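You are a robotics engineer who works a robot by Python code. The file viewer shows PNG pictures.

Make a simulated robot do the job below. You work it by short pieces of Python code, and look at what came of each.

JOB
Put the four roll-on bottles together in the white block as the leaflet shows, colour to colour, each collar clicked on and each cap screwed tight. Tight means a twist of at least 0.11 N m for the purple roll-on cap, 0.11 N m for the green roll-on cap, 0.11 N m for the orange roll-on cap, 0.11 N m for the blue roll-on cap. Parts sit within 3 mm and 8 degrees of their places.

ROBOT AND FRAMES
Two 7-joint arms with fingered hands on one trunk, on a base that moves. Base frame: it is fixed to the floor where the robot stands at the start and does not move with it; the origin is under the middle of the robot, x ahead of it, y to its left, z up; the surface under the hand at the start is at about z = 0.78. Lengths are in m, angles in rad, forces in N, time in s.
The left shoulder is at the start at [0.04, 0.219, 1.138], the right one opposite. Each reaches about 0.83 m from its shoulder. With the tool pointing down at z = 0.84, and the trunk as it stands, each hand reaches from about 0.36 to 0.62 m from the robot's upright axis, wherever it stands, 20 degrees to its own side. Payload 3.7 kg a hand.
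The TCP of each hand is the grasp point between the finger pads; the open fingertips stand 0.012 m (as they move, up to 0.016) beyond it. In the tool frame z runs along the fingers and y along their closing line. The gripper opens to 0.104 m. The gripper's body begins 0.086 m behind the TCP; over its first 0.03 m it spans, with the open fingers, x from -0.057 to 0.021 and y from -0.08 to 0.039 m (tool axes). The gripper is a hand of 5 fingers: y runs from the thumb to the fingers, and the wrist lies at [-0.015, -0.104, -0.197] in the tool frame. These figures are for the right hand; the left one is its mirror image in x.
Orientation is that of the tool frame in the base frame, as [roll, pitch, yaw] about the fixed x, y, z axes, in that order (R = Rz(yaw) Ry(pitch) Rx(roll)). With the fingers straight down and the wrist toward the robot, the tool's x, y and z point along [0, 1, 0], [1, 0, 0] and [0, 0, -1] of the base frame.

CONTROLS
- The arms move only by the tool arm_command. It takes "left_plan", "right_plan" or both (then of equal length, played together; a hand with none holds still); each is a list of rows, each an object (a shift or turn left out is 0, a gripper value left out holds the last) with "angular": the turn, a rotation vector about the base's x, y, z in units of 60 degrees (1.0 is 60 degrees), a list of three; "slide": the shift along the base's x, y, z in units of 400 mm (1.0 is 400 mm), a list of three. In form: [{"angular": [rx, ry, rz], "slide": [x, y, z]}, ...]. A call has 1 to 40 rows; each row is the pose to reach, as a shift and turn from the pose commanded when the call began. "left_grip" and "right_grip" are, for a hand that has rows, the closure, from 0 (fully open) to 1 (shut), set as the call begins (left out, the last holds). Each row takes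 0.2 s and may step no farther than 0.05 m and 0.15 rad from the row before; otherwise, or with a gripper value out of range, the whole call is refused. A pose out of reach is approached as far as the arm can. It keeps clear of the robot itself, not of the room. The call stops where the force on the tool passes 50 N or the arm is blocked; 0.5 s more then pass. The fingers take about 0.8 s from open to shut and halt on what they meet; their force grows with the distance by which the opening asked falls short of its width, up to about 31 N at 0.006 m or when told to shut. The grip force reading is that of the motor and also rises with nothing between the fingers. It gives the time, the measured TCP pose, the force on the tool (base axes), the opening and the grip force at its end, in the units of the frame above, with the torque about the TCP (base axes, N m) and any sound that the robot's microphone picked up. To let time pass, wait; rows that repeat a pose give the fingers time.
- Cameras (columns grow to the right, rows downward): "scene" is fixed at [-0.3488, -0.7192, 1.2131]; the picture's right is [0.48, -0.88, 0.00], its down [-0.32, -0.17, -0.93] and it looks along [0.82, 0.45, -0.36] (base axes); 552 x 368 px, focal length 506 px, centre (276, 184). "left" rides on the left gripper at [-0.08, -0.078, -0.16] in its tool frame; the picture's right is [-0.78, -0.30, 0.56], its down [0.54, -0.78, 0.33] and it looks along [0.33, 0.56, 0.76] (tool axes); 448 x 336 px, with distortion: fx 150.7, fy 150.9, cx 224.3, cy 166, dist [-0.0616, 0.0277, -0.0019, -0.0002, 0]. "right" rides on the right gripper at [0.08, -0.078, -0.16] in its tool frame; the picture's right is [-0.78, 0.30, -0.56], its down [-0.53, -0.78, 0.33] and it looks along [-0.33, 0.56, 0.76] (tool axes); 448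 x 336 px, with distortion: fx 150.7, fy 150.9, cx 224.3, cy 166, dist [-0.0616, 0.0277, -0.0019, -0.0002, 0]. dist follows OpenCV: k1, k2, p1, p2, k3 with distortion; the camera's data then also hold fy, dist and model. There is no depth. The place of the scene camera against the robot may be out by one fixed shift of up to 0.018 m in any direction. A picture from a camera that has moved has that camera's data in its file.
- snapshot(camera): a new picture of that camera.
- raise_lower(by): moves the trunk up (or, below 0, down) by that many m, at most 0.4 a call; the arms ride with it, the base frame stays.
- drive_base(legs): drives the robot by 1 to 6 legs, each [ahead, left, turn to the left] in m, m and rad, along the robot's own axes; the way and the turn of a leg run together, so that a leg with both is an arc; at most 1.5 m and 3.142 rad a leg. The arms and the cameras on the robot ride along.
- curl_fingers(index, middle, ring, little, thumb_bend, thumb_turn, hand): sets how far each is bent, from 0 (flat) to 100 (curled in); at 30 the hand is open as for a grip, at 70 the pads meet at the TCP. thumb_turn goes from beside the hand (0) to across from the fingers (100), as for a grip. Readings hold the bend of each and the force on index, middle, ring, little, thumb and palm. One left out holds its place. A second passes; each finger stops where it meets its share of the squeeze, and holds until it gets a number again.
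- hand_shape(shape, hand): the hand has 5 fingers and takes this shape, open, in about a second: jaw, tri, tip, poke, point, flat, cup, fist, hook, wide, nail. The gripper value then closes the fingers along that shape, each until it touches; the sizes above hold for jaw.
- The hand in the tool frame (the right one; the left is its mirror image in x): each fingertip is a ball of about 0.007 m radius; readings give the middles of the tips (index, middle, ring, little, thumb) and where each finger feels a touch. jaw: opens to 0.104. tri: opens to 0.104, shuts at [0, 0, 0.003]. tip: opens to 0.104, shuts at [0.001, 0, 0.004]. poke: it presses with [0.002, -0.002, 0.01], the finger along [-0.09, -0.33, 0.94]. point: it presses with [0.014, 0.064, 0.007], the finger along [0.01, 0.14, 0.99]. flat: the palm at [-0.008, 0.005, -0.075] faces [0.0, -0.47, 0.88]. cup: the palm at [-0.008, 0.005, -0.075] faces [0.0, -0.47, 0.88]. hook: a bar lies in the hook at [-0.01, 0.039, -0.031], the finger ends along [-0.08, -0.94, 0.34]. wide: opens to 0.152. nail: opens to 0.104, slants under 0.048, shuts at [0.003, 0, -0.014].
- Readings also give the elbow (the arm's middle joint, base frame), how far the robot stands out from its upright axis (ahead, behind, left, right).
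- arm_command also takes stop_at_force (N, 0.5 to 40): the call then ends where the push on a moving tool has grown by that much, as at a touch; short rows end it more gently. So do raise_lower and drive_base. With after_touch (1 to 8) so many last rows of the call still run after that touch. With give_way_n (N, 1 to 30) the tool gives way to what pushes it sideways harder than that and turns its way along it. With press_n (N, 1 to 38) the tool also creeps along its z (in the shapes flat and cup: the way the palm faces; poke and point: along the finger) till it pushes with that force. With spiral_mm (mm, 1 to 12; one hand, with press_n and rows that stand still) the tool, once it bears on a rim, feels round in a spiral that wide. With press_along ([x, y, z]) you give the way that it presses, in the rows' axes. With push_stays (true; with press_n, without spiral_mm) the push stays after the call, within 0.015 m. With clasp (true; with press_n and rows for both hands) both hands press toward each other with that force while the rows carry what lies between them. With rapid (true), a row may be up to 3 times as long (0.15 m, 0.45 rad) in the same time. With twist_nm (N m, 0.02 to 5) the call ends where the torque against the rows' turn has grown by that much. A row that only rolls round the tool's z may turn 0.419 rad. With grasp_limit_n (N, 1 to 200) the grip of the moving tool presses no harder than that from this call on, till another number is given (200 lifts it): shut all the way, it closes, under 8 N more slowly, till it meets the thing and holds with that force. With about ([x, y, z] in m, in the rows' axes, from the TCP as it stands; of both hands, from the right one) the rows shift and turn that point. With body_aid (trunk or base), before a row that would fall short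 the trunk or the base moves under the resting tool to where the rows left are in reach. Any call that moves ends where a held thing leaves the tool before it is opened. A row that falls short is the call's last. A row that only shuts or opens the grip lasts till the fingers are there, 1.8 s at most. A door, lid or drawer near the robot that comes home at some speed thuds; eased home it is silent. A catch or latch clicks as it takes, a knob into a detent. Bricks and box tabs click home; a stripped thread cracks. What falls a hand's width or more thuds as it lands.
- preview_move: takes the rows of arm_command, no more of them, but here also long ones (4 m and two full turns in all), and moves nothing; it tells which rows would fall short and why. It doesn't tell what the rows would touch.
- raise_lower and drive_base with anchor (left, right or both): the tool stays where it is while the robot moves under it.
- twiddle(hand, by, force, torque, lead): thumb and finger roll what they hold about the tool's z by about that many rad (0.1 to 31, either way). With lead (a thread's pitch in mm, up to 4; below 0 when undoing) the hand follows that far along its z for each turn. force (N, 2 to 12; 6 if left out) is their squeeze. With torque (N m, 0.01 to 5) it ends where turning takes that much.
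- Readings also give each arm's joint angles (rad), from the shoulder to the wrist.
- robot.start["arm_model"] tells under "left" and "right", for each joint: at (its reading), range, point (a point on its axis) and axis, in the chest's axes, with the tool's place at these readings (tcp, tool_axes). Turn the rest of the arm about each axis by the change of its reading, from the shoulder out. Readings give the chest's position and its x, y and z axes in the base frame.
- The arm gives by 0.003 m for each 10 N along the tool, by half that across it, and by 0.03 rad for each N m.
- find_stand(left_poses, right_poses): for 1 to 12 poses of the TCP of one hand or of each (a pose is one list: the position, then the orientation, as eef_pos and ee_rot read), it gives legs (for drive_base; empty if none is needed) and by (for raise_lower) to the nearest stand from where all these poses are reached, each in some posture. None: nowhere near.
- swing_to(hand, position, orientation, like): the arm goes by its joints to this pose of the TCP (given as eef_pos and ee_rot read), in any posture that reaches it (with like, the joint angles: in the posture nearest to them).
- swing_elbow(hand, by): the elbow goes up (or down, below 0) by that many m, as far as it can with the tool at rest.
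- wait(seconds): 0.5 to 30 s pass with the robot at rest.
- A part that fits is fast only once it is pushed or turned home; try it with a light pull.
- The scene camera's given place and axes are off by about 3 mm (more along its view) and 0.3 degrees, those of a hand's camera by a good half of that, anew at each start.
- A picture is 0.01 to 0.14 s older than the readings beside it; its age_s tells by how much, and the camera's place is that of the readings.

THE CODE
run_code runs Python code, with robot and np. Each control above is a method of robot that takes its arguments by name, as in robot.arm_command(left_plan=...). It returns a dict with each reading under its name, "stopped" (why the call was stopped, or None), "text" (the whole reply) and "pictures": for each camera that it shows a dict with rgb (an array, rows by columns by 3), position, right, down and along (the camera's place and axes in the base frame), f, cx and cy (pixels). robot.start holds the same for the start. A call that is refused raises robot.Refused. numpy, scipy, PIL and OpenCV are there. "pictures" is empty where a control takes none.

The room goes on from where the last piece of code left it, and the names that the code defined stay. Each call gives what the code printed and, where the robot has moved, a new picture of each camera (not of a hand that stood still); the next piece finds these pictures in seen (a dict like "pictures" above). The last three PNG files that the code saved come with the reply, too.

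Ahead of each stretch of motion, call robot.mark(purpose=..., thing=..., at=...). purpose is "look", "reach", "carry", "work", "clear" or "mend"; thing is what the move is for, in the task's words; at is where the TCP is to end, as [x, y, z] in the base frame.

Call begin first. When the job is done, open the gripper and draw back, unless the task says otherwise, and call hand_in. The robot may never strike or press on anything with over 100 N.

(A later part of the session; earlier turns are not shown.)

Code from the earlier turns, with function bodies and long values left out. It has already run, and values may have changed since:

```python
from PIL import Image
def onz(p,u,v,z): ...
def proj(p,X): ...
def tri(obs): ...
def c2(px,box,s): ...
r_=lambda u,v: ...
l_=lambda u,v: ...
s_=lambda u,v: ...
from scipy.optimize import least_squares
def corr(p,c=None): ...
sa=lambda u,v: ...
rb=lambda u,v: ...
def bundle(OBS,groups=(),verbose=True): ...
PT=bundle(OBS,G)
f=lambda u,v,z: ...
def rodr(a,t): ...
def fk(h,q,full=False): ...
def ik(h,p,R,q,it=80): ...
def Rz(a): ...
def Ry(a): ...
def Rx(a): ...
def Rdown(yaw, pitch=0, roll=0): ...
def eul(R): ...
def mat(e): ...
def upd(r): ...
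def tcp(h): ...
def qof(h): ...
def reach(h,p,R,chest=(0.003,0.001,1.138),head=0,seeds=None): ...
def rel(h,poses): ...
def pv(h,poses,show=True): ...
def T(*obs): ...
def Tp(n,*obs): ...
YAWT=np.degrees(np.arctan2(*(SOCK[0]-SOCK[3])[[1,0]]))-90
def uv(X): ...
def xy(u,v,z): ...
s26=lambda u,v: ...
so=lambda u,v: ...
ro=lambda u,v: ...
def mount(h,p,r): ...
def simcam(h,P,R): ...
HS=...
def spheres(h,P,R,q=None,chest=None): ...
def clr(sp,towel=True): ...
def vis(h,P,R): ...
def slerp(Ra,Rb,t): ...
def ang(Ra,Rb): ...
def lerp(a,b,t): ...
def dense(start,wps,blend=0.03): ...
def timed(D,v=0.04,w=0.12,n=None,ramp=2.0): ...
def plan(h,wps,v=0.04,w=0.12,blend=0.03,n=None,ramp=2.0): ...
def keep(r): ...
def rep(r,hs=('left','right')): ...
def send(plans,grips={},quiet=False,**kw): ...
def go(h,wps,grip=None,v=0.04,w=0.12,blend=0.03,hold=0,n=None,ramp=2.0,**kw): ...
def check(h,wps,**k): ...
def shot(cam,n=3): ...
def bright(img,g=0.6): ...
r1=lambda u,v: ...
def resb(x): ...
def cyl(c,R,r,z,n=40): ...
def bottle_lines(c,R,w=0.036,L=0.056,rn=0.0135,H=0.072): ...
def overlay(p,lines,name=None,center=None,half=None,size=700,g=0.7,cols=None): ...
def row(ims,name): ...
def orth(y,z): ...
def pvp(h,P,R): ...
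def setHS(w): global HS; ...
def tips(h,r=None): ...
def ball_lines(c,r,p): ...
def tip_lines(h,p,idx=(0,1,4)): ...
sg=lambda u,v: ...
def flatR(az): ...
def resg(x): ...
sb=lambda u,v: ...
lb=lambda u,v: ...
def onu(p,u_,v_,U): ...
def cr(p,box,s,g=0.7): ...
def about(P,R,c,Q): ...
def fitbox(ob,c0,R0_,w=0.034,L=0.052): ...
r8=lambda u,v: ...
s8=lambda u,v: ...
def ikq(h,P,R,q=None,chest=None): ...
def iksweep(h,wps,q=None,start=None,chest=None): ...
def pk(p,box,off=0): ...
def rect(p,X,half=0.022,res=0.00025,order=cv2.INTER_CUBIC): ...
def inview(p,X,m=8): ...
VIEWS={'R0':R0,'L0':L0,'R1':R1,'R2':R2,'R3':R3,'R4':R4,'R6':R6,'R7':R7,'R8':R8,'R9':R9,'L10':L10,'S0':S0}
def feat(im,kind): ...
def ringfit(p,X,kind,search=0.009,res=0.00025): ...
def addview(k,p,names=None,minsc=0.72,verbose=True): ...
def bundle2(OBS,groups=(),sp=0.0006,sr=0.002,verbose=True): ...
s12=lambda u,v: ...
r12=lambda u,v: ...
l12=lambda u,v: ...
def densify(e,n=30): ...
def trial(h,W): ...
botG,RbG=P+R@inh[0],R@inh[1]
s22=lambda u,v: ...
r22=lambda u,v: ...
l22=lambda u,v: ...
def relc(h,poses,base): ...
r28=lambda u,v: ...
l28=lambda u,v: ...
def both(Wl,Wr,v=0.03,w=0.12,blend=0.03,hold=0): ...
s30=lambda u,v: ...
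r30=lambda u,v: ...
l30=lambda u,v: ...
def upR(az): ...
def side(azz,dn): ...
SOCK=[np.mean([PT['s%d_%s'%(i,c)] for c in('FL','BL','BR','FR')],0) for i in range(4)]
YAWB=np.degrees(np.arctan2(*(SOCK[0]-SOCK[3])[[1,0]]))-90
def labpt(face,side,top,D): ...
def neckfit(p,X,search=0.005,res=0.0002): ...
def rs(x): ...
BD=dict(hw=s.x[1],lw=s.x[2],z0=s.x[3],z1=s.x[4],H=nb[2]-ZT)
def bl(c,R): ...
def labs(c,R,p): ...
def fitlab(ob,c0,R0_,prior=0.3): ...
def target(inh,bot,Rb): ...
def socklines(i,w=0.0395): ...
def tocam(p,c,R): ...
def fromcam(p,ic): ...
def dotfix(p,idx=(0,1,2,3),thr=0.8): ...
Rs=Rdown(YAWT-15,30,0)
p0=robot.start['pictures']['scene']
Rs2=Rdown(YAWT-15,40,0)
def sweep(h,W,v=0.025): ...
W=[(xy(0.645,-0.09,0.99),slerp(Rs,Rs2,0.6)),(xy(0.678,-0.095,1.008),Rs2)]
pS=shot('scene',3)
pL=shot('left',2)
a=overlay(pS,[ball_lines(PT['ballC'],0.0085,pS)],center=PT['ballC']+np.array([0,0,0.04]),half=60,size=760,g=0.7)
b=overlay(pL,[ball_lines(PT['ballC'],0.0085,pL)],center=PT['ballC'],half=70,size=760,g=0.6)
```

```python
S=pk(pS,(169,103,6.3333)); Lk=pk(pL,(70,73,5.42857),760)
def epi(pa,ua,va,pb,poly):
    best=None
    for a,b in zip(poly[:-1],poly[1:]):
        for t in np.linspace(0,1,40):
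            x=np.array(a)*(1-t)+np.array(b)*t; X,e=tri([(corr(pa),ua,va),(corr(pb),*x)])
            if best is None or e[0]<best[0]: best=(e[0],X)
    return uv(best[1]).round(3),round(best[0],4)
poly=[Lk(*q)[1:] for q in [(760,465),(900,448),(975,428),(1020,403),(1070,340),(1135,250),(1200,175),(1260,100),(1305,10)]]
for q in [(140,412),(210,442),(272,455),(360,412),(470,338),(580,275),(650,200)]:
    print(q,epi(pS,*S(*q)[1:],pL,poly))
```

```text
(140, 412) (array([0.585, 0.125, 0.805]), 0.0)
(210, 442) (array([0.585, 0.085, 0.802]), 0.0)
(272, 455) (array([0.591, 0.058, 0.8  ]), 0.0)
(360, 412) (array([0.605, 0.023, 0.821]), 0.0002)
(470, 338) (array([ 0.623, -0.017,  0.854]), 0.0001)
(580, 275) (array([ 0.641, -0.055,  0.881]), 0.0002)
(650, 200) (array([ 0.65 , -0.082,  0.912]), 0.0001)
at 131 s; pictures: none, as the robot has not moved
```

```python
W=[(xy(0.686,-0.10,0.97),Rs2),(xy(0.686,-0.10,0.945),Rs2)]
sweep('right',W)
robot.mark(purpose='mend',thing='towel',at=W[-1][0].tolist())
r=go('right',W,v=0.018)
pS=shot('scene',3); pL=shot('left',2)
a=overlay(pS,[ball_lines(PT['ballC'],0.0085,pS)],center=PT['ballC']+np.array([0,0,0.04]),half=60,size=760,g=0.7)
b=overlay(pL,[ball_lines(PT['ballC'],0.0085,pL)],center=PT['ballC'],half=70,size=760,g=0.6)
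row([a,b],'s.png')
```

```text
[ 0.681 -0.094  1.004] 0.0001 rail 0.026 other 0.072 0.02 ('wall', 0)
[ 0.683 -0.097  0.988] 0.0 rail 0.042 other 0.062 0.018 ('wall', 0)
[ 0.686 -0.1    0.967] 0.0 rail 0.063 other 0.049 0.016 ('wall', 0)
[ 0.686 -0.1    0.95 ] 0.0 rail 0.08 other 0.039 0.016 ('wall', 0)
[ 0.686 -0.1    0.945] 0.0001 rail 0.085 other 0.036 0.016 ('wall', 0)
t 132.2 stopped: None
  right pos [0.6581, -0.2169, 0.9439] rot [2.445, 0.003, 1.135] F [0.2, 0.6, 0.9] T [0.0, 0.04, 0.0] w 0.0 gf 31.3 ff [0.0, 0.0, 0.0, 0.0, 0.1, 0.0] q [1.74, 0.51, -2.16, 1.66, -2.86, 1.41, -1.08]
  > right joints allow a turn about the tool's z of: [5.236, -0.349]
[(169, 103, 6.333333333333333), (70, 73, 5.428571428571429)]
at 132 s; pictures: scene, right, s.png
```

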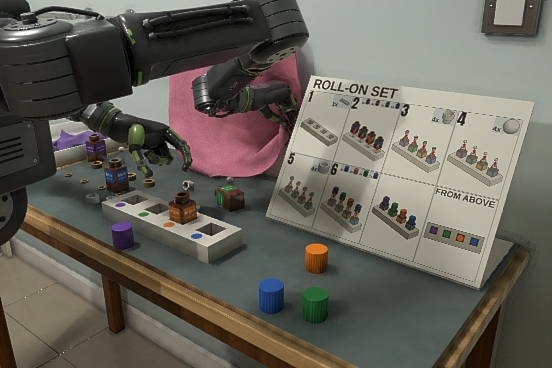

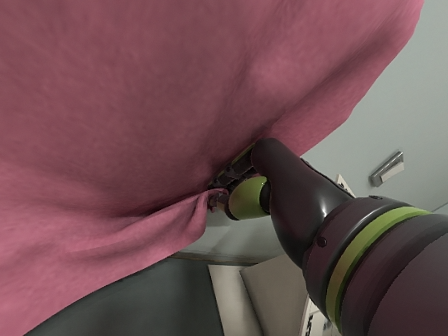

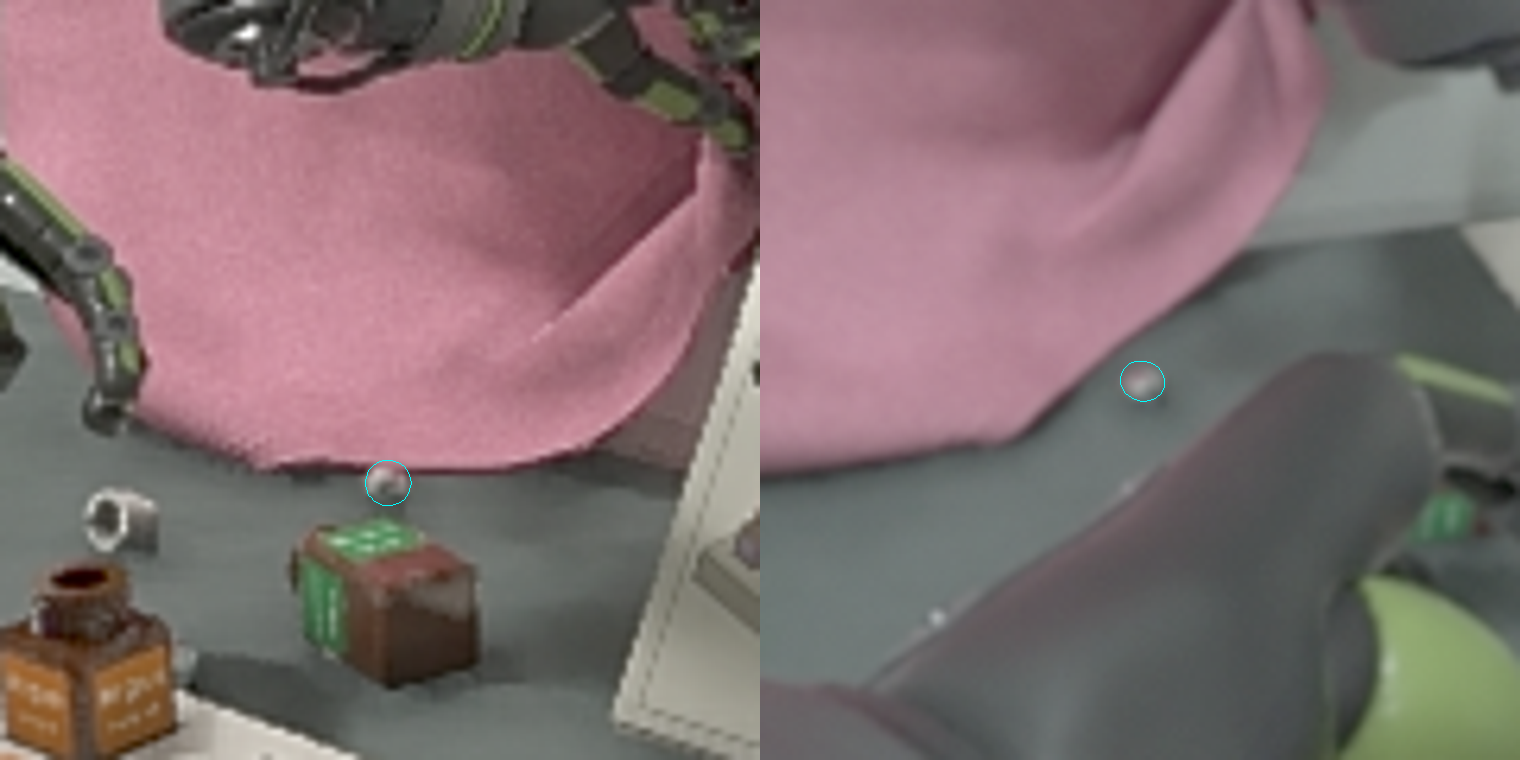

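```python
def stand_fn(x,y,hd,dz=0):
    cp=np.array([x,y,1.138+dz])+Rz(hd)@np.array([0.004,0,0]); CA=Rz(hd)
    return lambda P,R:(CA.T@(np.array(P)-cp),CA.T@R)
def yawrange(h,f,P,y0,q0,pitch=0,roll=0,step=8):
    # continuous range of yaw about the vertical, starting from a posture found at yaw y0
    q,e=ik(h,*f(P,Rdown(y0,pitch,roll)),q0,it=200)
    if e>1e-3: return None
    out=[]
    for sg in(-1,1):
        qq=q.copy(); y=y0
        while abs(y-y0)<260:
            q2,e=ik(h,*f(P,Rdown(y+sg*step,pitch,roll)),qq,it=30)
            if e>1e-3 or np.abs(q2-qq).max()>0.6: break
            y+=sg*step; qq=q2
        out.append(y)
    return out
qL0=np.array(robot.start['arm_model']['left']['at']); qR0=np.array(robot.start['arm_model']['right']['at'])
for st in [(0,0,0,0),(-0.06,0,-20,0),(-0.08,0,-10,0),(-0.06,0,-10,0.05),(-0.10,0,-20,0),(-0.06,0,-20,0.06)]:
    f=stand_fn(*st); print(st)
    print('  L',[yawrange('left',f,SOCK[i]+[0,0,0.065],-70,qL0) for i in range(4)])
    print('  R',[yawrange('right',f,SOCK[i]+[0,0,0.075],40,qR0) for i in range(4)])
```

```text
(0, 0, 0, 0)
  L [[-262, 58], [-238, 58], [-174, 10], [-142, -30]]
  R [[-224, 72], None, None, None]
(-0.06, 0, -20, 0)
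  L [[-270, 50], [-270, 58], [-262, 74], [-198, 50]]
  R [[-88, 56], [-224, 48], [-224, 48], [-224, 40]]
(-0.08, 0, -10, 0)
  L [[-254, 98], [-246, 90], [-198, 58], [-158, 10]]
  R [[-224, 56], [-224, 56], [-224, 48], [-224, 40]]
(-0.06, 0, -10, 0.05)
  L [[-262, 66], [-254, 66], [-198, 58], [-158, 10]]
  R [[-224, 64], [-224, 56], [-224, 48], [-224, 40]]
(-0.1, 0, -20, 0)
  L [[-262, 66], [-254, 90], [-246, 90], [-182, 50]]
  R [[-80, 48], [-224, 48], [-224, 40], None]
(-0.06, 0, -20, 0.06)
  L [[-270, 58], [-270, 58], [-262, 66], [-190, 50]]
  R [[-88, 56], [-224, 56], [-224, 48], [-224, 40]]
at 132 s; pictures: none, as the robot has not moved
```

```python
P,R=tcp('right'); setHS(0.03)
Wr=[(xy(0.63,-0.10,0.958),Rdown(YAWT-15,32,0)),(xy(0.55,-0.125,0.985),Rdown(-22,15,0)),(xy(0.48,-0.22,0.99),Rdown(-18,5,0)),(xy(0.42,-0.36,0.98),Rdown(-25,0,0))]
trial('right',Wr); sweep('right',Wr,v=0.04)
```

```text
13 every row is in reach | q [ 2.27  1.8  -2.01  2.34 -2.04  1.49 -2.18] 0.0002 0.014 ('wall', 0)
[ 0.676 -0.101  0.946] 0.0002 rail 0.083 other 0.035 0.014 ('wall', 0)
[ 0.648 -0.101  0.954] 0.0 rail 0.076 other 0.039 0.035 ('leaf', 7)
[ 0.612 -0.106  0.964] 0.0 rail 0.073 other 0.063 0.028 ('leaf', 7)
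[ 0.582 -0.115  0.974] 0.0 rail 0.076 other 0.078 0.035 ('leaf', 7)
[ 0.55  -0.13   0.983] 0.0 rail 0.086 other 0.095 0.043 ('leaf', 1)
[ 0.525 -0.159  0.987] 0.0 rail 0.1 other 0.107 0.045 ('leaf', 1)
[ 0.503 -0.189  0.988] 0.0 rail 0.115 other 0.118 0.06 ('leaf', 0)
[ 0.481 -0.221  0.989] 0.0001 rail 0.13 other 0.137 0.079 ('leaf', 0)
[ 0.465 -0.255  0.987] 0.0 rail 0.144 other 0.16 0.092 ('leaf', 0)
[ 0.45  -0.291  0.985] 0.0 rail 0.157 other 0.187 0.103 ('leaf', 0)
[ 0.435 -0.326  0.982] 0.0 rail 0.171 other 0.215 0.115 ('leaf', 0)
[ 0.424 -0.352  0.981] 0.0 rail 0.181 other 0.237 0.123 ('leaf', 0)
[ 0.42 -0.36  0.98] 0.0002 rail 0.184 other 0.244 0.126 ('leaf', 0)
at 132 s; pictures: scene
```

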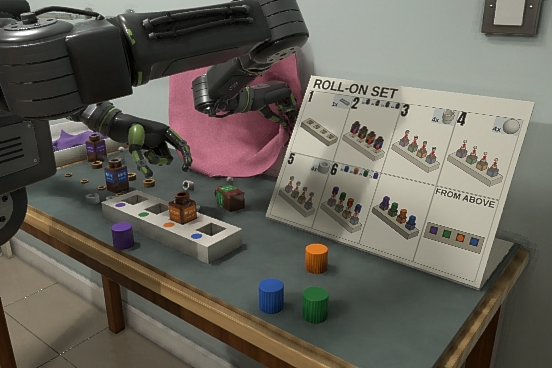

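```python
robot.mark(purpose='clear',thing='towel',at=Wr[0][0].tolist())
P,R=tcp('right')
ps=[(P+xy(-0.002*k,0,0),R) for k in (1,2,3,4)]
ps+=timed(dense(ps[-1],Wr[:1]),v=0.02)
r=send({'right':ps},{'right':0.68})
pS=shot('scene',3); pL=shot('left',2); pR=shot('right',2)
row([cr(pS,(150,40,330,220),4.2,0.8),cr(pL,(60,10,240,190),4.2,0.7)],'s.png')
```

```text
t 134.5 stopped: None
  right pos [0.6034, -0.2054, 0.9592] rot [2.576, 0.0, 1.135] F [0.0, 0.1, -0.6] T [-0.02, 0.0, -0.03] w 0.0333 gf 0.0 ff [0.1, 0.0, 0.0, 0.0, 0.0, 0.0] q [1.82, 0.58, -2.12, 1.88, -2.7, 1.49, -1.12]
  > right joints allow a turn about the tool's z of: [5.411, -1.222]
[None, None]
at 135 s; pictures: scene, right, s.png
```

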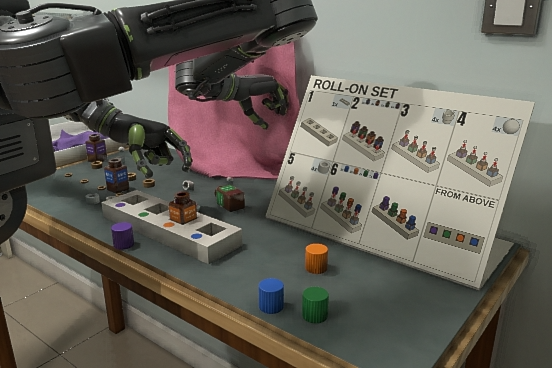

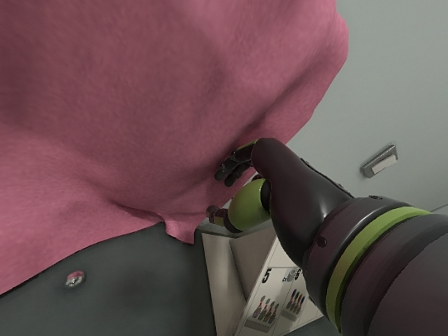

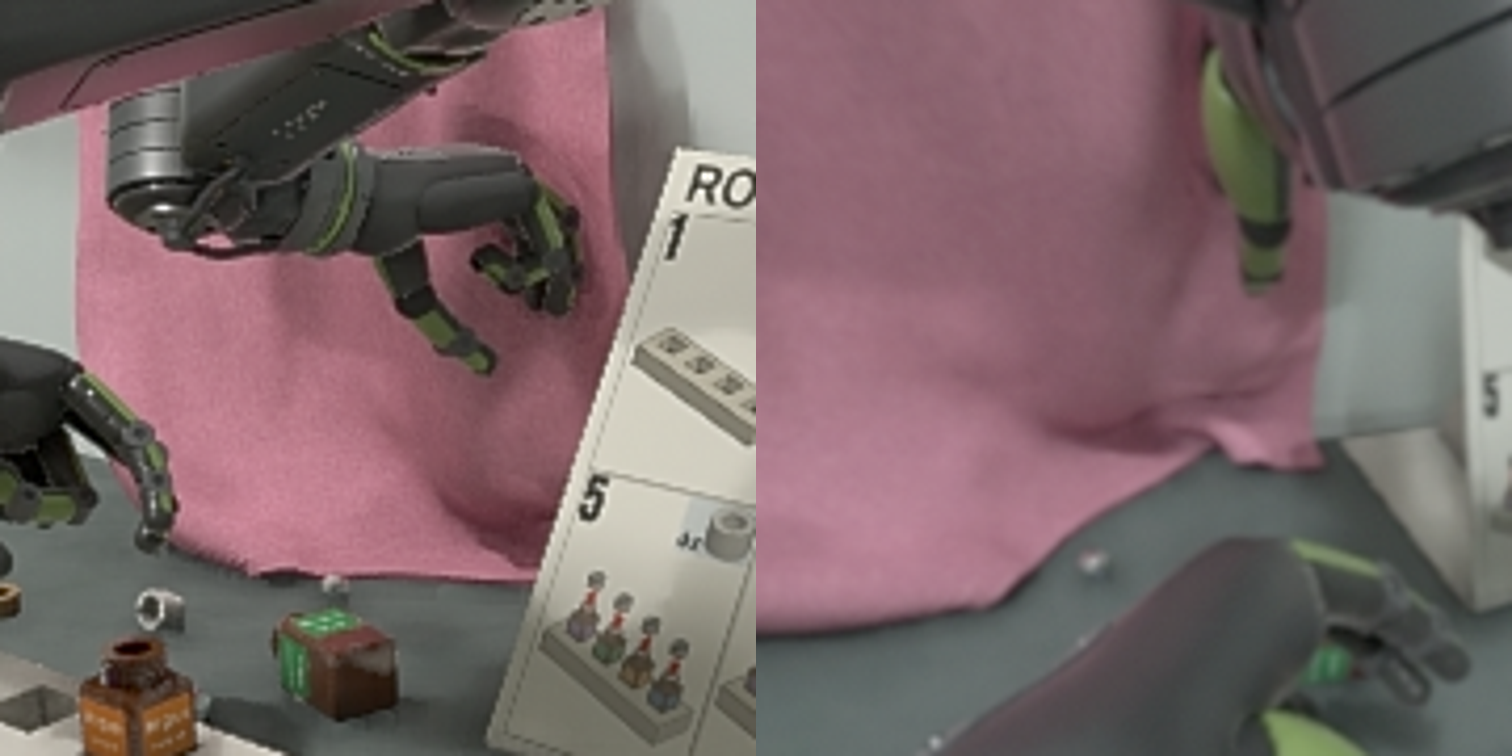

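```python
pS=shot('scene',8)
print(botG,RbG.round(2))
a=overlay(pS,labs(botG,RbG,pS)+bottle_lines(botG,RbG,0.037),center=botG+RbG[:,2]*0.03,half=24,size=760,g=0.8)
b=overlay(pS,[],center=botG+RbG[:,2]*0.03,half=24,size=760,g=0.8)
row([a,b],'s.png')
```

```text
[ 0.45714206 -0.20059834  0.81122478] [[ 0.01  0.89  0.45]
 [ 0.   -0.45  0.89]
 [ 1.   -0.   -0.  ]]
[(204, 173, 15.833333333333334), (204, 173, 15.833333333333334)]
at 135 s; pictures: s.png
```

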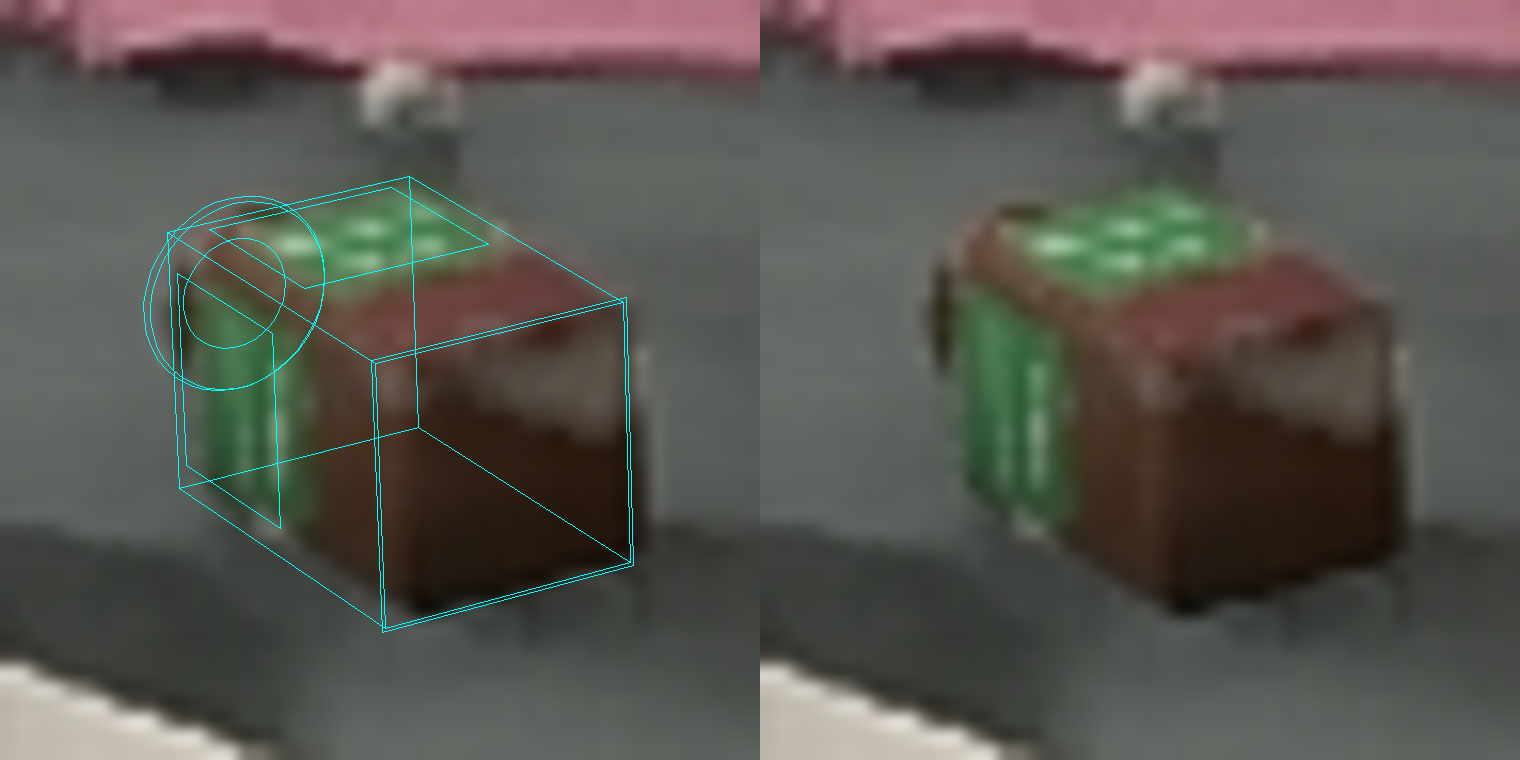

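```python
def fitflat(ob,c0,az0,zc=0.8108):
    def pt(k):
        if k=='neck': return np.array([0,0,BD['H']])
        return labpt(*k,BD)
    def rs(x):
        R=flatR(x[2]); c=np.array([x[0],x[1],zc])
        return np.concatenate([(proj(corr(p),c+R@pt(k))[0]-[u,v]) for k,(p,u,v) in ob])
    s=least_squares(rs,[c0[0],c0[1],az0],loss='soft_l1',f_scale=0.7,x_scale=[0.001,0.001,1]); print(s.fun.round(1),s.x.round(4))
    return np.array([s.x[0],s.x[1],zc]),s.x[2]
S=pk(dotfix(pS),(204,173,15.8333))
obG=[((0,-1,1),S(238,235)),((0,1,1),S(415,185)),((0,1,0),S(515,240)),((0,-1,0),S(335,297)),((3,1,1),S(200,280)),((3,1,0),S(300,338)),((3,-1,0),S(310,535)),((3,-1,1),S(208,475))]
botG,azG=fitflat(obG,botG,63); RbG=flatR(azG)
aG=RbG[:,2]
Rg=Rdown(azG-90,0,-50); Pg=botG+aG*0.046+[0,0,0.004]
print('grasp',Pg,uv(Pg))
inh=(Rg.T@(botG-Pg),Rg.T@RbG)
setHS(0.06)
Wl=[(Pg-Rg[:,2]*0.045+[0,0,0.025],Rg),(Pg,Rg)]
trial('left',Wl)
for yw in (YAWB,YAWB-90):
    Ri=Rdown(yw,0,40); Pi=SOCK[1]-Ri@inh[0]+[0,0,0.004]; print(yw,(Ri@inh[1]).round(2).tolist(),Pi)
    W=Wl+[(Pg+[0,0,0.07],Rg),((Pg+Pi)/2+[0,0,0.07],slerp(Rg,Ri,0.55)),(Pi+[0,0,0.02],Ri),(Pi+[0,0,-0.029],Ri)]
    print(iksweep('left',W)); 
    r=robot.preview_move(left_plan=rel('left',W)); print(r['text'].split('\n')[0])
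```

```text
dotfix scene 4 [0.5 0.2 0. ]
[-0.3 -0.  -0.2  0.3 -0.   0.4 -0.  -0.2  0.1 -0.1  0.1  0.1  0.  -0.1
  0.2 -0.3] [ 0.4589 -0.2045 64.9153]
grasp [ 0.47835489 -0.1628243   0.8148    ] [ 0.49911773 -0.0788457   0.8148    ]
8 every row is in reach | q [ 1.41  0.18 -2.06  1.36  0.92 -0.01  1.7 ] 0.0001 0.005 ('table', 1)
-9.762717664664876 [[-0.17, 0.99, 0.0], [-0.99, -0.17, 0.0], [0.0, -0.0, 1.0]] [ 0.33047892 -0.10895844  0.87634498]
(array([ 1.4670805 , -0.37143   , -1.90431128,  1.61591468,  0.94654984,
       -1.97713   ,  1.5642037 ]), np.float64(0.029653106038489974))
left hand would fall short: row 4, 5, 6 (row 4: the arm would meet the other arm; short by 0.024 m and 0.244 rad; no clear posture reaches the last pose from here; it does with the base -0.1 m ahead and 0.0 to the left; it does with the tool turned by [-0.209, -0.105, -0.122] rad about the base axes; with body_aid the robot looks for a place from which the rows are in reach)
-99.76271766466488 [[-0.99, -0.17, 0.0], [0.17, -0.99, -0.0], [0.0, -0.0, 1.0]] [ 0.32721512 -0.10433809  0.87634498]
(array([ 1.83836145, -0.02286106, -2.30243953,  2.22930155,  0.0843767 ,
       -0.90702884,  1.12188202]), np.float64(0.0002081618000017374))
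every row is in reach
at 135 s; pictures: scene
```

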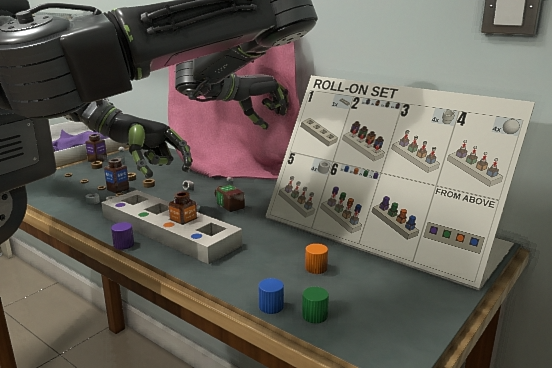

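```python
def pad(ps,start,pre,n): 
    o=[start]*pre+ps; return o+[o[-1]]*(n-len(o))
def mutual(pl):
    ql,qr=qof('left'),qof('right'); out=[]
    for (Pl,Rl),(Pr,Rr) in zip(pl['left'],pl['right']):
        ql,_=ikq('left',Pl,Rl,ql); qr,_=ikq('right',Pr,Rr,qr); A=spheres('left',Pl,Rl,ql); B=spheres('right',Pr,Rr,qr)
        out.append(round(min(np.linalg.norm(a[0]-b[0])-a[1]-b[1] for a in A for b in B),3))
    print('mutual',out); r=robot.preview_move(left_plan=rel('left',pl['left']),right_plan=rel('right',pl['right'])); print(len(pl['left']),r['text'].split('\n')[0])
pr=plan('right',Wr[1:]); Ppre=Pg-Rg[:,2]*0.04+[0,0,0.018]
pl_=plan('left',[(Ppre+[-0.03,0.005,0.02],Rg),(Ppre,Rg)],v=0.035)
n=len(pr)+2
PL={'left':pad(pl_,tcp('left'),n-len(pl_),n),'right':pad(pr,None,0,n)}
mutual(PL)
robot.mark(purpose='reach',thing='green roll-on bottle',at=Ppre.tolist())
r=send(PL,{'left':0.42})
pS=shot('scene',3); pL=shot('left',3); pR=shot('right',3)
a=overlay(pS,labs(botG,RbG,pS)+tip_lines('left',pS),center=botG+RbG[:,2]*0.04+[0,0,0.02],half=36,size=760,g=0.8)
b=overlay(pL,labs(botG,RbG,pL)+tip_lines('left',pL),center=botG+RbG[:,2]*0.03,half=50,size=760,g=0.7)
row([a,b],'s.png')
```

```text
mutual [np.float64(0.052), np.float64(0.072), np.float64(0.081), np.float64(0.101), np.float64(0.109), np.float64(0.121), np.float64(0.14), np.float64(0.162), np.float64(0.186), np.float64(0.217), np.float64(0.247), np.float64(0.264), np.float64(0.272), np.float64(0.275)]
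14 every row is in reach
t 138.7 stopped: None
  left pos [0.491, -0.1397, 0.8571] rot [3.141, 0.871, 1.134] F [0.2, 0.8, -0.2] T [-0.01, -0.02, -0.04] w 0.0606 gf 0.2 ff [0.0, 0.0, 0.1, 0.1, 0.1, 0.1] q [1.58, 0.22, -2.16, 1.44, 1.01, 0.06, 1.74]
  right pos [0.3504, -0.4265, 0.9805] rot [-3.138, -0.004, 1.133] F [-1.0, 1.0, 0.1] T [0.01, -0.01, 0.0] w 0.0333 gf 0.1 ff [0.1, 0.0, 0.0, 0.0, 0.1, 0.1] q [2.28, 1.8, -2.03, 2.34, -2.05, 1.49, -2.18]
  > left joints allow a turn about the tool's z of: [1.396, -0.349]
  > right joints allow a turn about the tool's z of: [5.411, -0.524]
[(191, 151, 10.555555555555555), (195, 155, 7.6)]
at 139 s; pictures: scene, right, left, s.png
```

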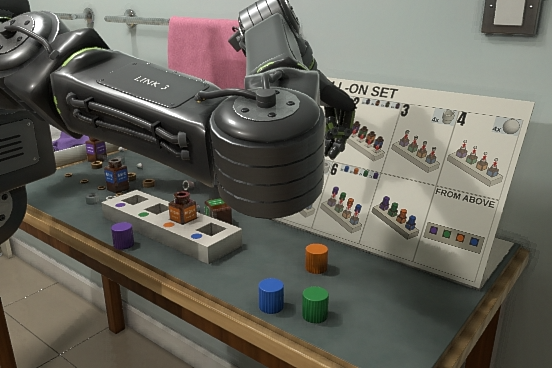

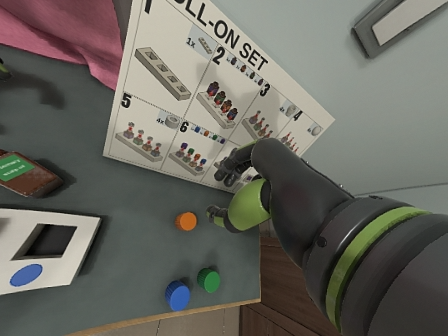

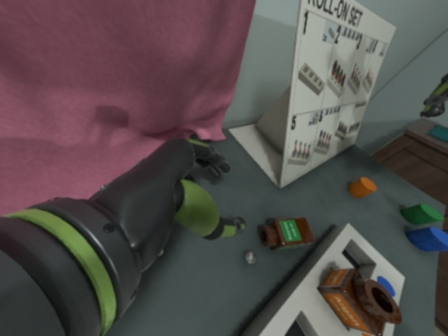

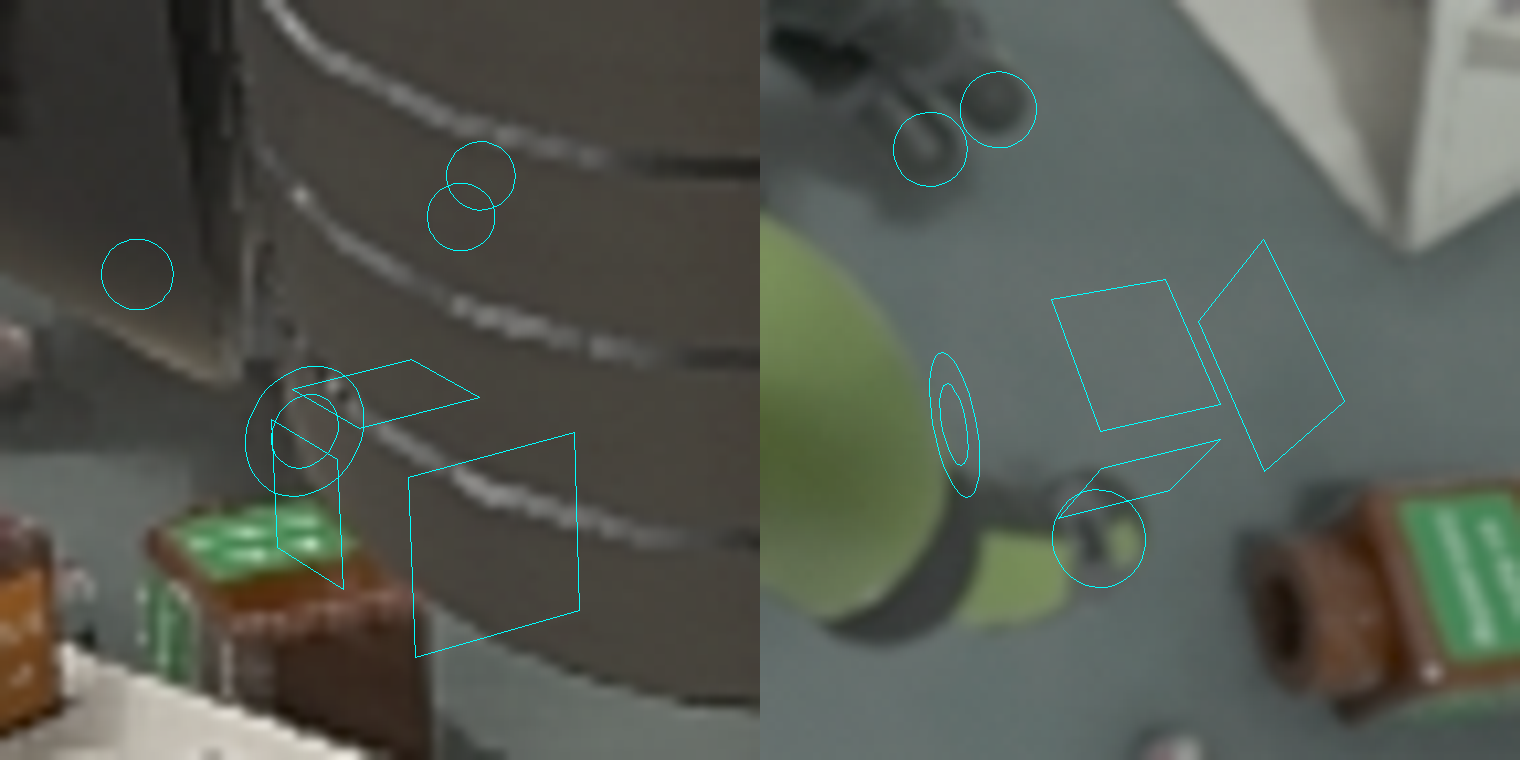

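```python
print(r['text'])
pS=shot('scene',6); pL=shot('left',5); pR=shot('right',5)
Image.fromarray(bright(pL['rgb'],0.7)).resize((1120,840),Image.BICUBIC).save('l.png')
L=socklines(0)+socklines(1)+socklines(2)+socklines(3)
a=overlay(pS,L+[ball_lines(PT['ballD'],0.0085,pS)],center=[0.40,-0.18,0.82],half=36,size=760,g=0.8)
b=overlay(pL,L+[ball_lines(PT['ballD'],0.0085,pL)],center=[0.40,-0.18,0.82],half=45,size=760,g=0.7)
row([a,b],'s.png')
overlay(pR,L,name='r.png',center=[0.37,-0.22,0.82],half=70,size=760,g=0.7).info
```

```text
time_s: 138.7
left_eef_pos: [0.491, -0.1397, 0.8571]
left_ee_rot: [3.141, 0.871, 1.134]
left_force: [0.2, 0.8, -0.2]
left_torque: [-0.01, -0.02, -0.04]
left_width: 0.0606
left_gripper_force: 0.2
left_shape: tri
left_bend: [46.0, 46.0, 95.0, 96.0, 47.0, 100.0]
left_finger forces: [0.0, 0.0, 0.1, 0.1, 0.1, 0.1]
left_fingertips: [[-0.0082, 0.037, 0.0041], [0.0078, 0.0382, 0.004], [0.0256, -0.0069, -0.0555], [0.0372, -0.0082, -0.0623], [0.0011, -0.0391, 0.0031]]
left_joint angles: [1.583, 0.22, -2.164, 1.442, 1.009, 0.056, 1.742]
left_elbow: [0.3543, 0.2698, 1.1334]
right_eef_pos: [0.3504, -0.4265, 0.9805]
right_ee_rot: [-3.138, -0.004, 1.133]
right_force: [-1.0, 1.0, 0.1]
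right_torque: [0.01, -0.01, 0.0]
right_width: 0.0333
right_gripper_force: 0.1
right_shape: tri
right_bend: [58.0, 58.0, 95.0, 96.0, 58.0, 100.0]
right_finger forces: [0.1, 0.0, 0.0, 0.0, 0.1, 0.1]
right_fingertips: [[0.0077, 0.023, 0.0038], [-0.0086, 0.0242, 0.0033], [-0.0252, -0.0069, -0.0558], [-0.0367, -0.0079, -0.0616], [0.0001, -0.024, 0.0034]]
right_joint angles: [2.285, 1.805, -2.026, 2.339, -2.046, 1.489, -2.18]
right_elbow: [0.004, -0.5295, 1.0985]
left joints allow a turn about the tool's z of: [1.396, -0.349]
right joints allow a turn about the tool's z of: [5.411, -0.524]
trunk travel left (down, up): [-0.376, 0.096]
robot x, y, heading: [-0.0031, -0.0017, 0.006]
stands out: [0.57, 0.358, 0.345, 0.603]
chest position: [0.002, -0.0021, 1.14]
chest axes: [[1.0, 0.0, -0.0013], [0.0, 1.0, 0.0019], [0.0013, -0.0019, 1.0]]
[(175, 170, 10.555555555555555), (239, 194, 8.444444444444445)]
at 139 s; pictures: l.png, s.png, r.png
```

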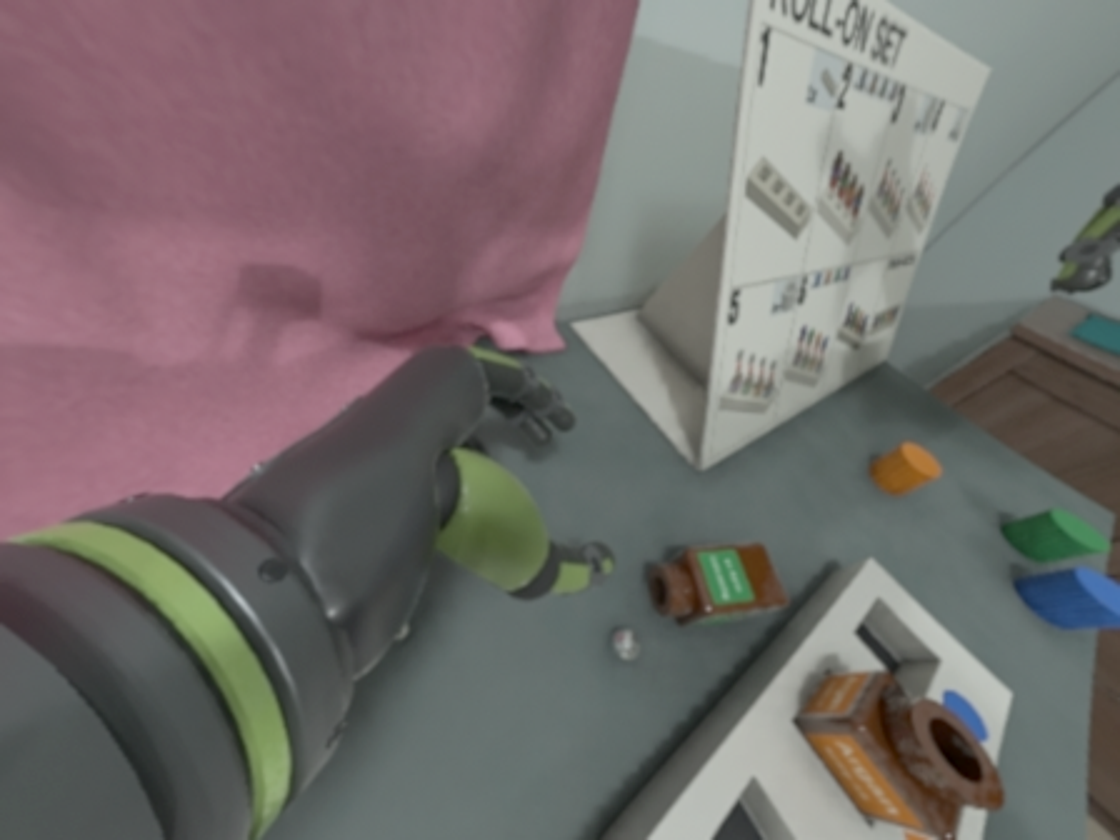

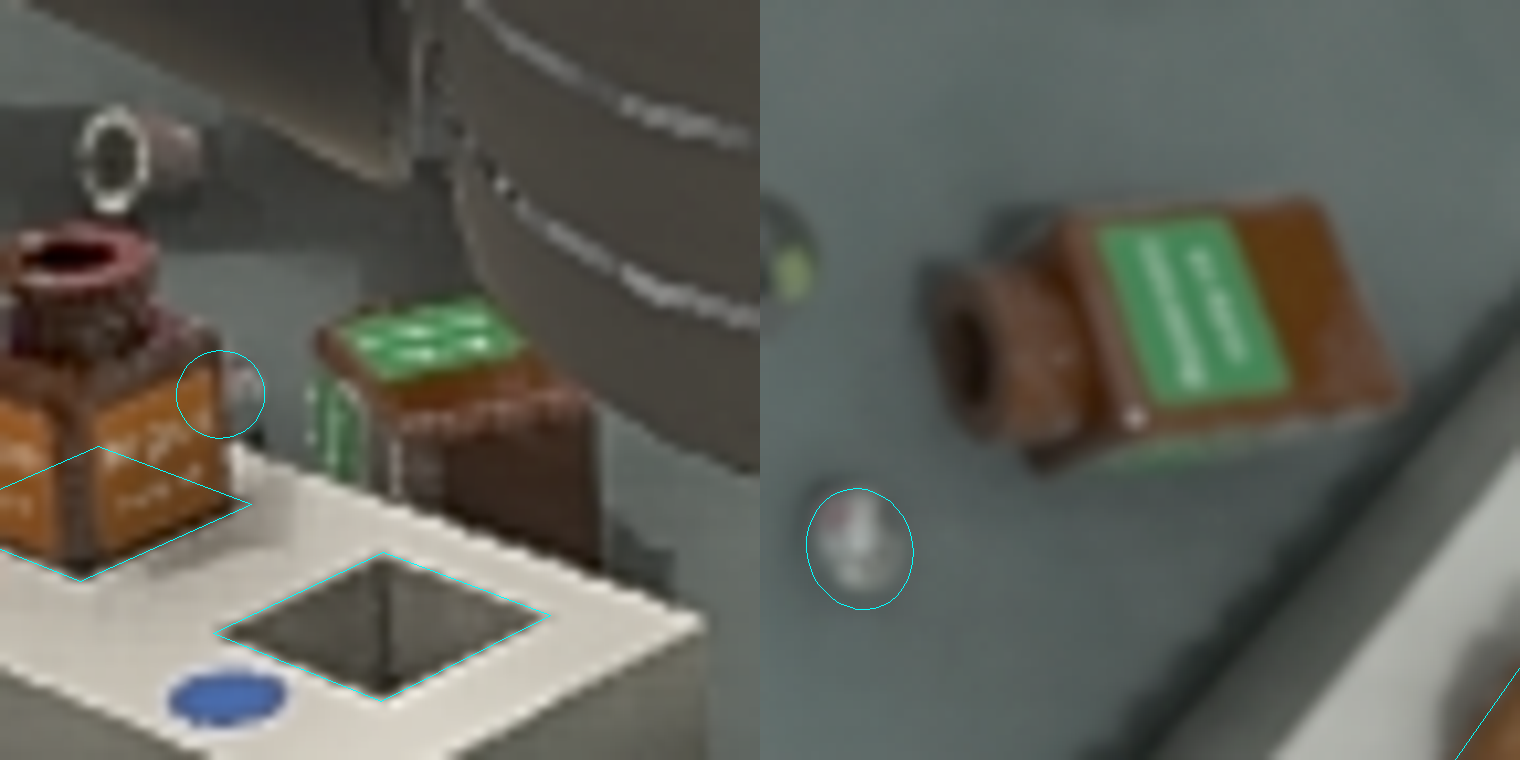

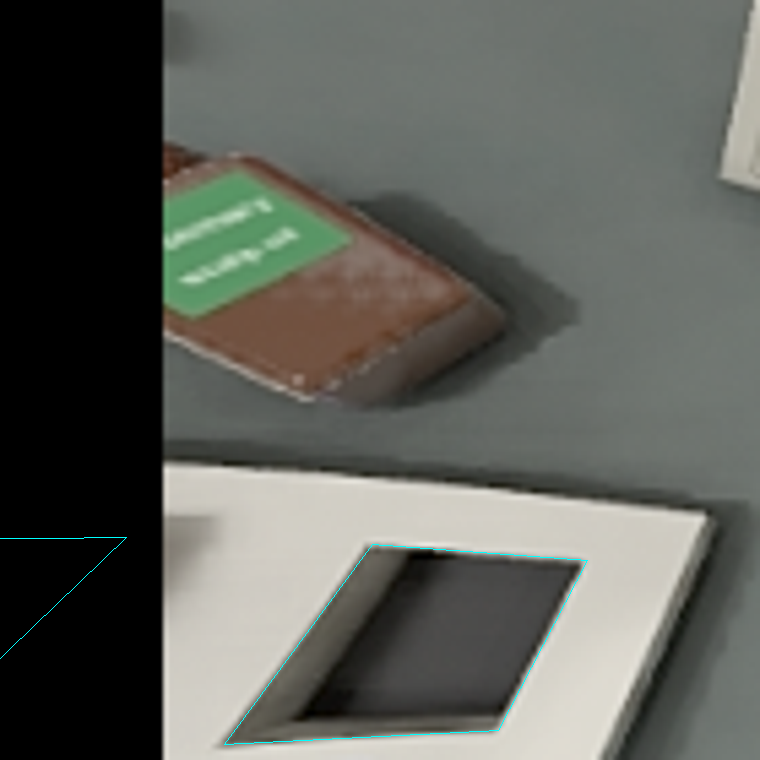

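```python
S=pk(dotfix(pS),(175,170,10.5556)); Lk=pk(pL,(239,194,8.4444),760)
im=overlay(pR,L,center=[0.37,-0.22,0.82],half=70,size=760,g=0.7); Rk=pk(pR,im.info['box'])
obG=[((0,1,1),Lk(1098,227)),((0,1,0),Lk(1228,217)),((0,-1,0),Lk(1293,392)),((0,-1,1),Lk(1160,405)),('neck',Lk(966,355)),
     ((0,1,1),Rk(238,168)),((0,1,0),Rk(354,238)),((0,-1,0),Rk(192,319)),
     ((0,-1,1),S(335,330)),((0,1,1),S(472,298)),((0,1,0),S(527,345)),((0,-1,0),S(390,383))]
botG,azG=fitflat(obG,[0.40,-0.23],60); RbG=flatR(azG); aG=RbG[:,2]
c_,R_=fitlab(obG,botG,RbG)
print('uv bottom',uv(botG),'neck',uv(botG+aG*0.073))
a=overlay(pS,labs(botG,RbG,pS),center=botG+aG*0.03,half=26,size=760,g=0.8)
b=overlay(pL,labs(botG,RbG,pL),center=botG+aG*0.035,half=36,size=760,g=0.7)
row([a,b],'s.png')
Rg=Rdown(azG-90,0,-50); Pg=botG+aG*0.046+[0,0,0.004]
def blockdist(X):
    c0=(SOCK[1]+SOCK[2])/2; d=Rz(-YAWB)@(np.array(X)-c0); cb=Rz(-YAWB)@((np.array(PT['bk_FL'])+PT['bk_BR'])/2-c0)
    d=d-[cb[0],cb[1],0]; q=np.maximum([abs(d[0])-0.0425,abs(d[1])-0.150,d[2]],0); return np.linalg.norm(q)
for w in (0.06,0.05):
    setHS(w); print(w,[ (i,round(blockdist(c_)-r_,4),round(np.linalg.norm(c_-PT['ballD'])-r_-0.0085,4)) for i,(c_,r_) in enumerate(spheres('left',Pg,Rg))])
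print(HS)
```

```text
dotfix scene 4 [0.5 0.3 0. ]
[-0.   1.  -0.4  1.2 -0.5  0.2 -0.6  0.5 -0.1  0.6  0.3  0.4  0.4  0.
  0.4 -0.7  0.3 -0.2  0.6  0.4 -0.1  0.6 -0.6 -0.5] [ 0.3796 -0.2221 54.4388]
res [ 0.4  0.7  0.1  0.8 -0.3  0.1 -0.5  0.4  0.2 -0.  -0.1  0.1  0.1 -0.2
  0.4 -0.7  0.3 -0.3  0.6 -0.1 -0.1  0.  -0.6 -0.6]
bottom [ 0.38   -0.2226  0.8118] axis [ 0.582  0.813 -0.006] az 134.7
uv bottom [ 0.41190601 -0.15409113  0.8108    ] neck [ 0.44360933 -0.08833476  0.8108    ]
[(191, 186, 14.615384615384615), (249, 198, 10.555555555555555)]
0.06 [(0, np.float64(0.0733), np.float64(0.0687)), (1, np.float64(0.0783), np.float64(0.0596)), (2, np.float64(0.0631), np.float64(0.0105)), (3, np.float64(0.0095), np.float64(0.0358)), (4, np.float64(0.0956), np.float64(0.0651)), (5, np.float64(0.099), np.float64(0.0574)), (6, np.float64(0.0162), np.float64(0.0242)), (7, np.float64(0.0852), np.float64(0.028)), (8, np.float64(0.088), np.float64(0.0531)), (9, np.float64(0.0905), np.float64(0.0426)), (10, np.float64(0.034), np.float64(0.0388)), (11, np.float64(0.0472), np.float64(0.0346)), (12, np.float64(0.0428), np.float64(0.0764)), (13, np.float64(0.053), np.float64(0.1238)), (14, np.float64(0.1232), np.float64(0.1477)), (15, np.float64(0.0944), np.float64(0.1244))]
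0.05 [(0, np.float64(0.0688), np.float64(0.0652)), (1, np.float64(0.0738), np.float64(0.0556)), (2, np.float64(0.0631), np.float64(0.0105)), (3, np.float64(0.014), np.float64(0.0349)), (4, np.float64(0.0934), np.float64(0.0631)), (5, np.float64(0.0967), np.float64(0.0551)), (6, np.float64(0.0182), np.float64(0.0232)), (7, np.float64(0.0852), np.float64(0.028)), (8, np.float64(0.088), np.float64(0.0531)), (9, np.float64(0.0905), np.float64(0.0426)), (10, np.float64(0.034), np.float64(0.0388)), (11, np.float64(0.0472), np.float64(0.0346)), (12, np.float64(0.0428), np.float64(0.0764)), (13, np.float64(0.053), np.float64(0.1238)), (14, np.float64(0.1232), np.float64(0.1477)), (15, np.float64(0.0944), np.float64(0.1244))]
[((0.009, 0.032, 0.003), 0.009), ((-0.009, 0.032, 0.003), 0.009), ((-0.035, -0.005, -0.052), 0.012), ((0, -0.032, 0.002), 0.009), ((0.005, 0.046, -0.04), 0.014), ((-0.012, 0.046, -0.04), 0.014), ((0, -0.041, -0.04), 0.014), ((-0.04, 0.025, -0.045), 0.016), ((0.0, 0.025, -0.085), 0.024), ((-0.036, 0.025, -0.085), 0.024), ((0, -0.045, -0.085), 0.025), ((-0.015, -0.02, -0.11), 0.042), ((-0.015, -0.065, -0.15), 0.045), ((-0.015, -0.104, -0.197), 0.055), ((0.08, -0.078, -0.16), 0.03), ((0.04, -0.078, -0.16), 0.03)]
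at 139 s; pictures: s.png
```

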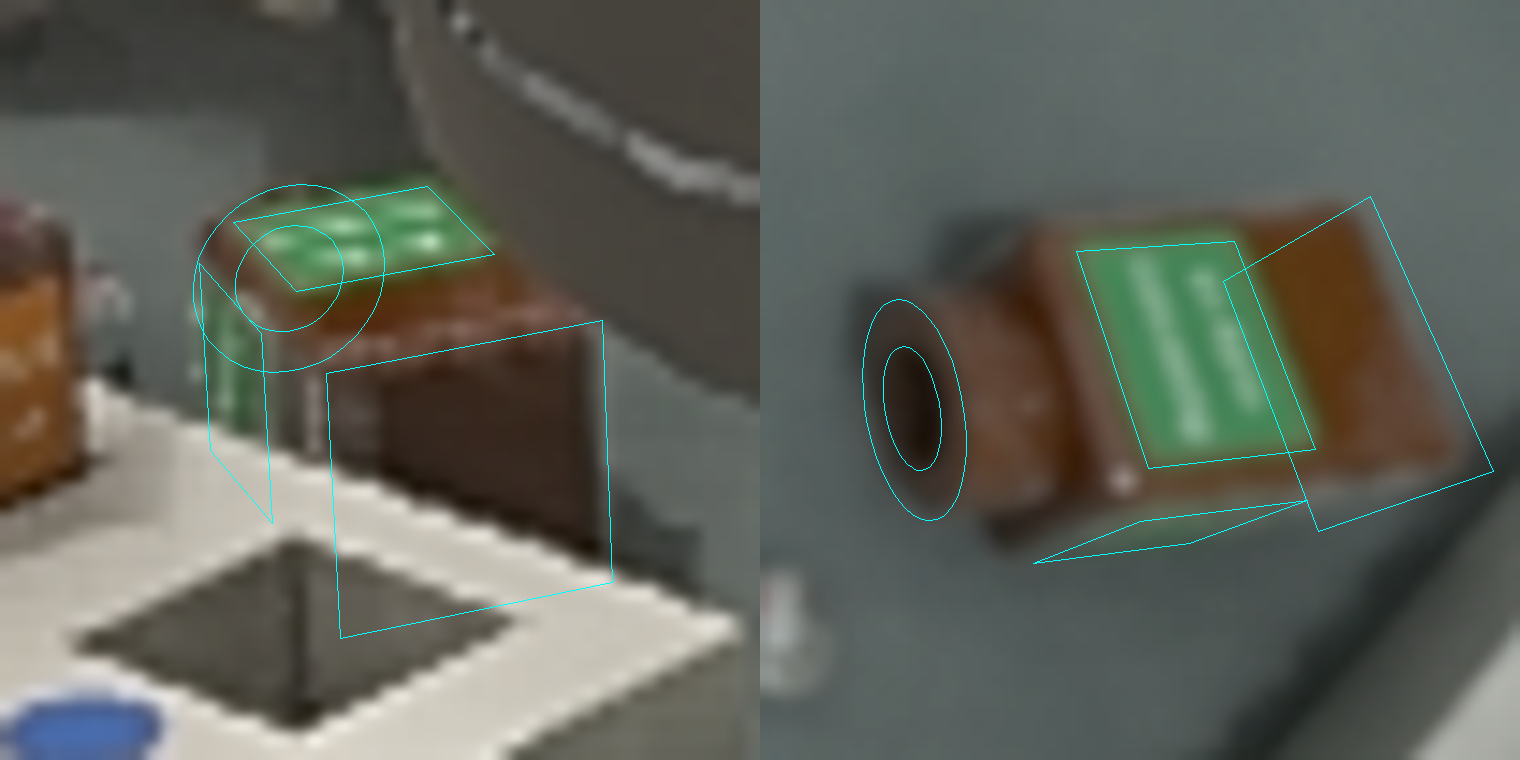

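```python
botG=np.array([0.3799,-0.2224,0.8108]); Pg=botG+aG*0.046+[0,0,0.0045]
setHS(0.054)
Wl=[(Pg-Rg[:,2]*0.02+[0,0,0.033],Rg),(Pg,Rg)]
trial('left',Wl)
robot.mark(purpose='reach',thing='green roll-on bottle',at=Pg.tolist())
r=go('left',Wl,grip=0.48,v=0.028,blend=0.015)
pS=shot('scene',3); pL=shot('left',3)
a=overlay(pS,labs(botG,RbG,pS)+tip_lines('left',pS),center=botG+RbG[:,2]*0.04+[0,0,0.01],half=30,size=760,g=0.8)
b=overlay(pL,labs(botG,RbG,pL)+tip_lines('left',pL),center=botG+RbG[:,2]*0.035,half=45,size=760,g=0.7)
row([a,b],'s.png')
```

```text
6 every row is in reach | q [ 1.44  0.15 -2.11  1.48  0.93  0.03  1.64] 0.0001 0.005 ('table', 1)
t 140.7 stopped: None
  left pos [0.4055, -0.1824, 0.8163] rot [-3.14, 0.873, 0.953] F [0.4, -0.1, 0.1] T [0.02, 0.0, 0.0] w 0.0537 gf 0.1 ff [0.0, 0.1, 0.0, 0.0, 0.0, 0.0] q [1.44, 0.16, -2.1, 1.49, 0.93, 0.02, 1.63]
  > left joints allow a turn about the tool's z of: [1.396, -2.269]
[(186, 176, 12.666666666666666), (189, 148, 8.444444444444445)]
at 141 s; pictures: scene, left, s.png
```

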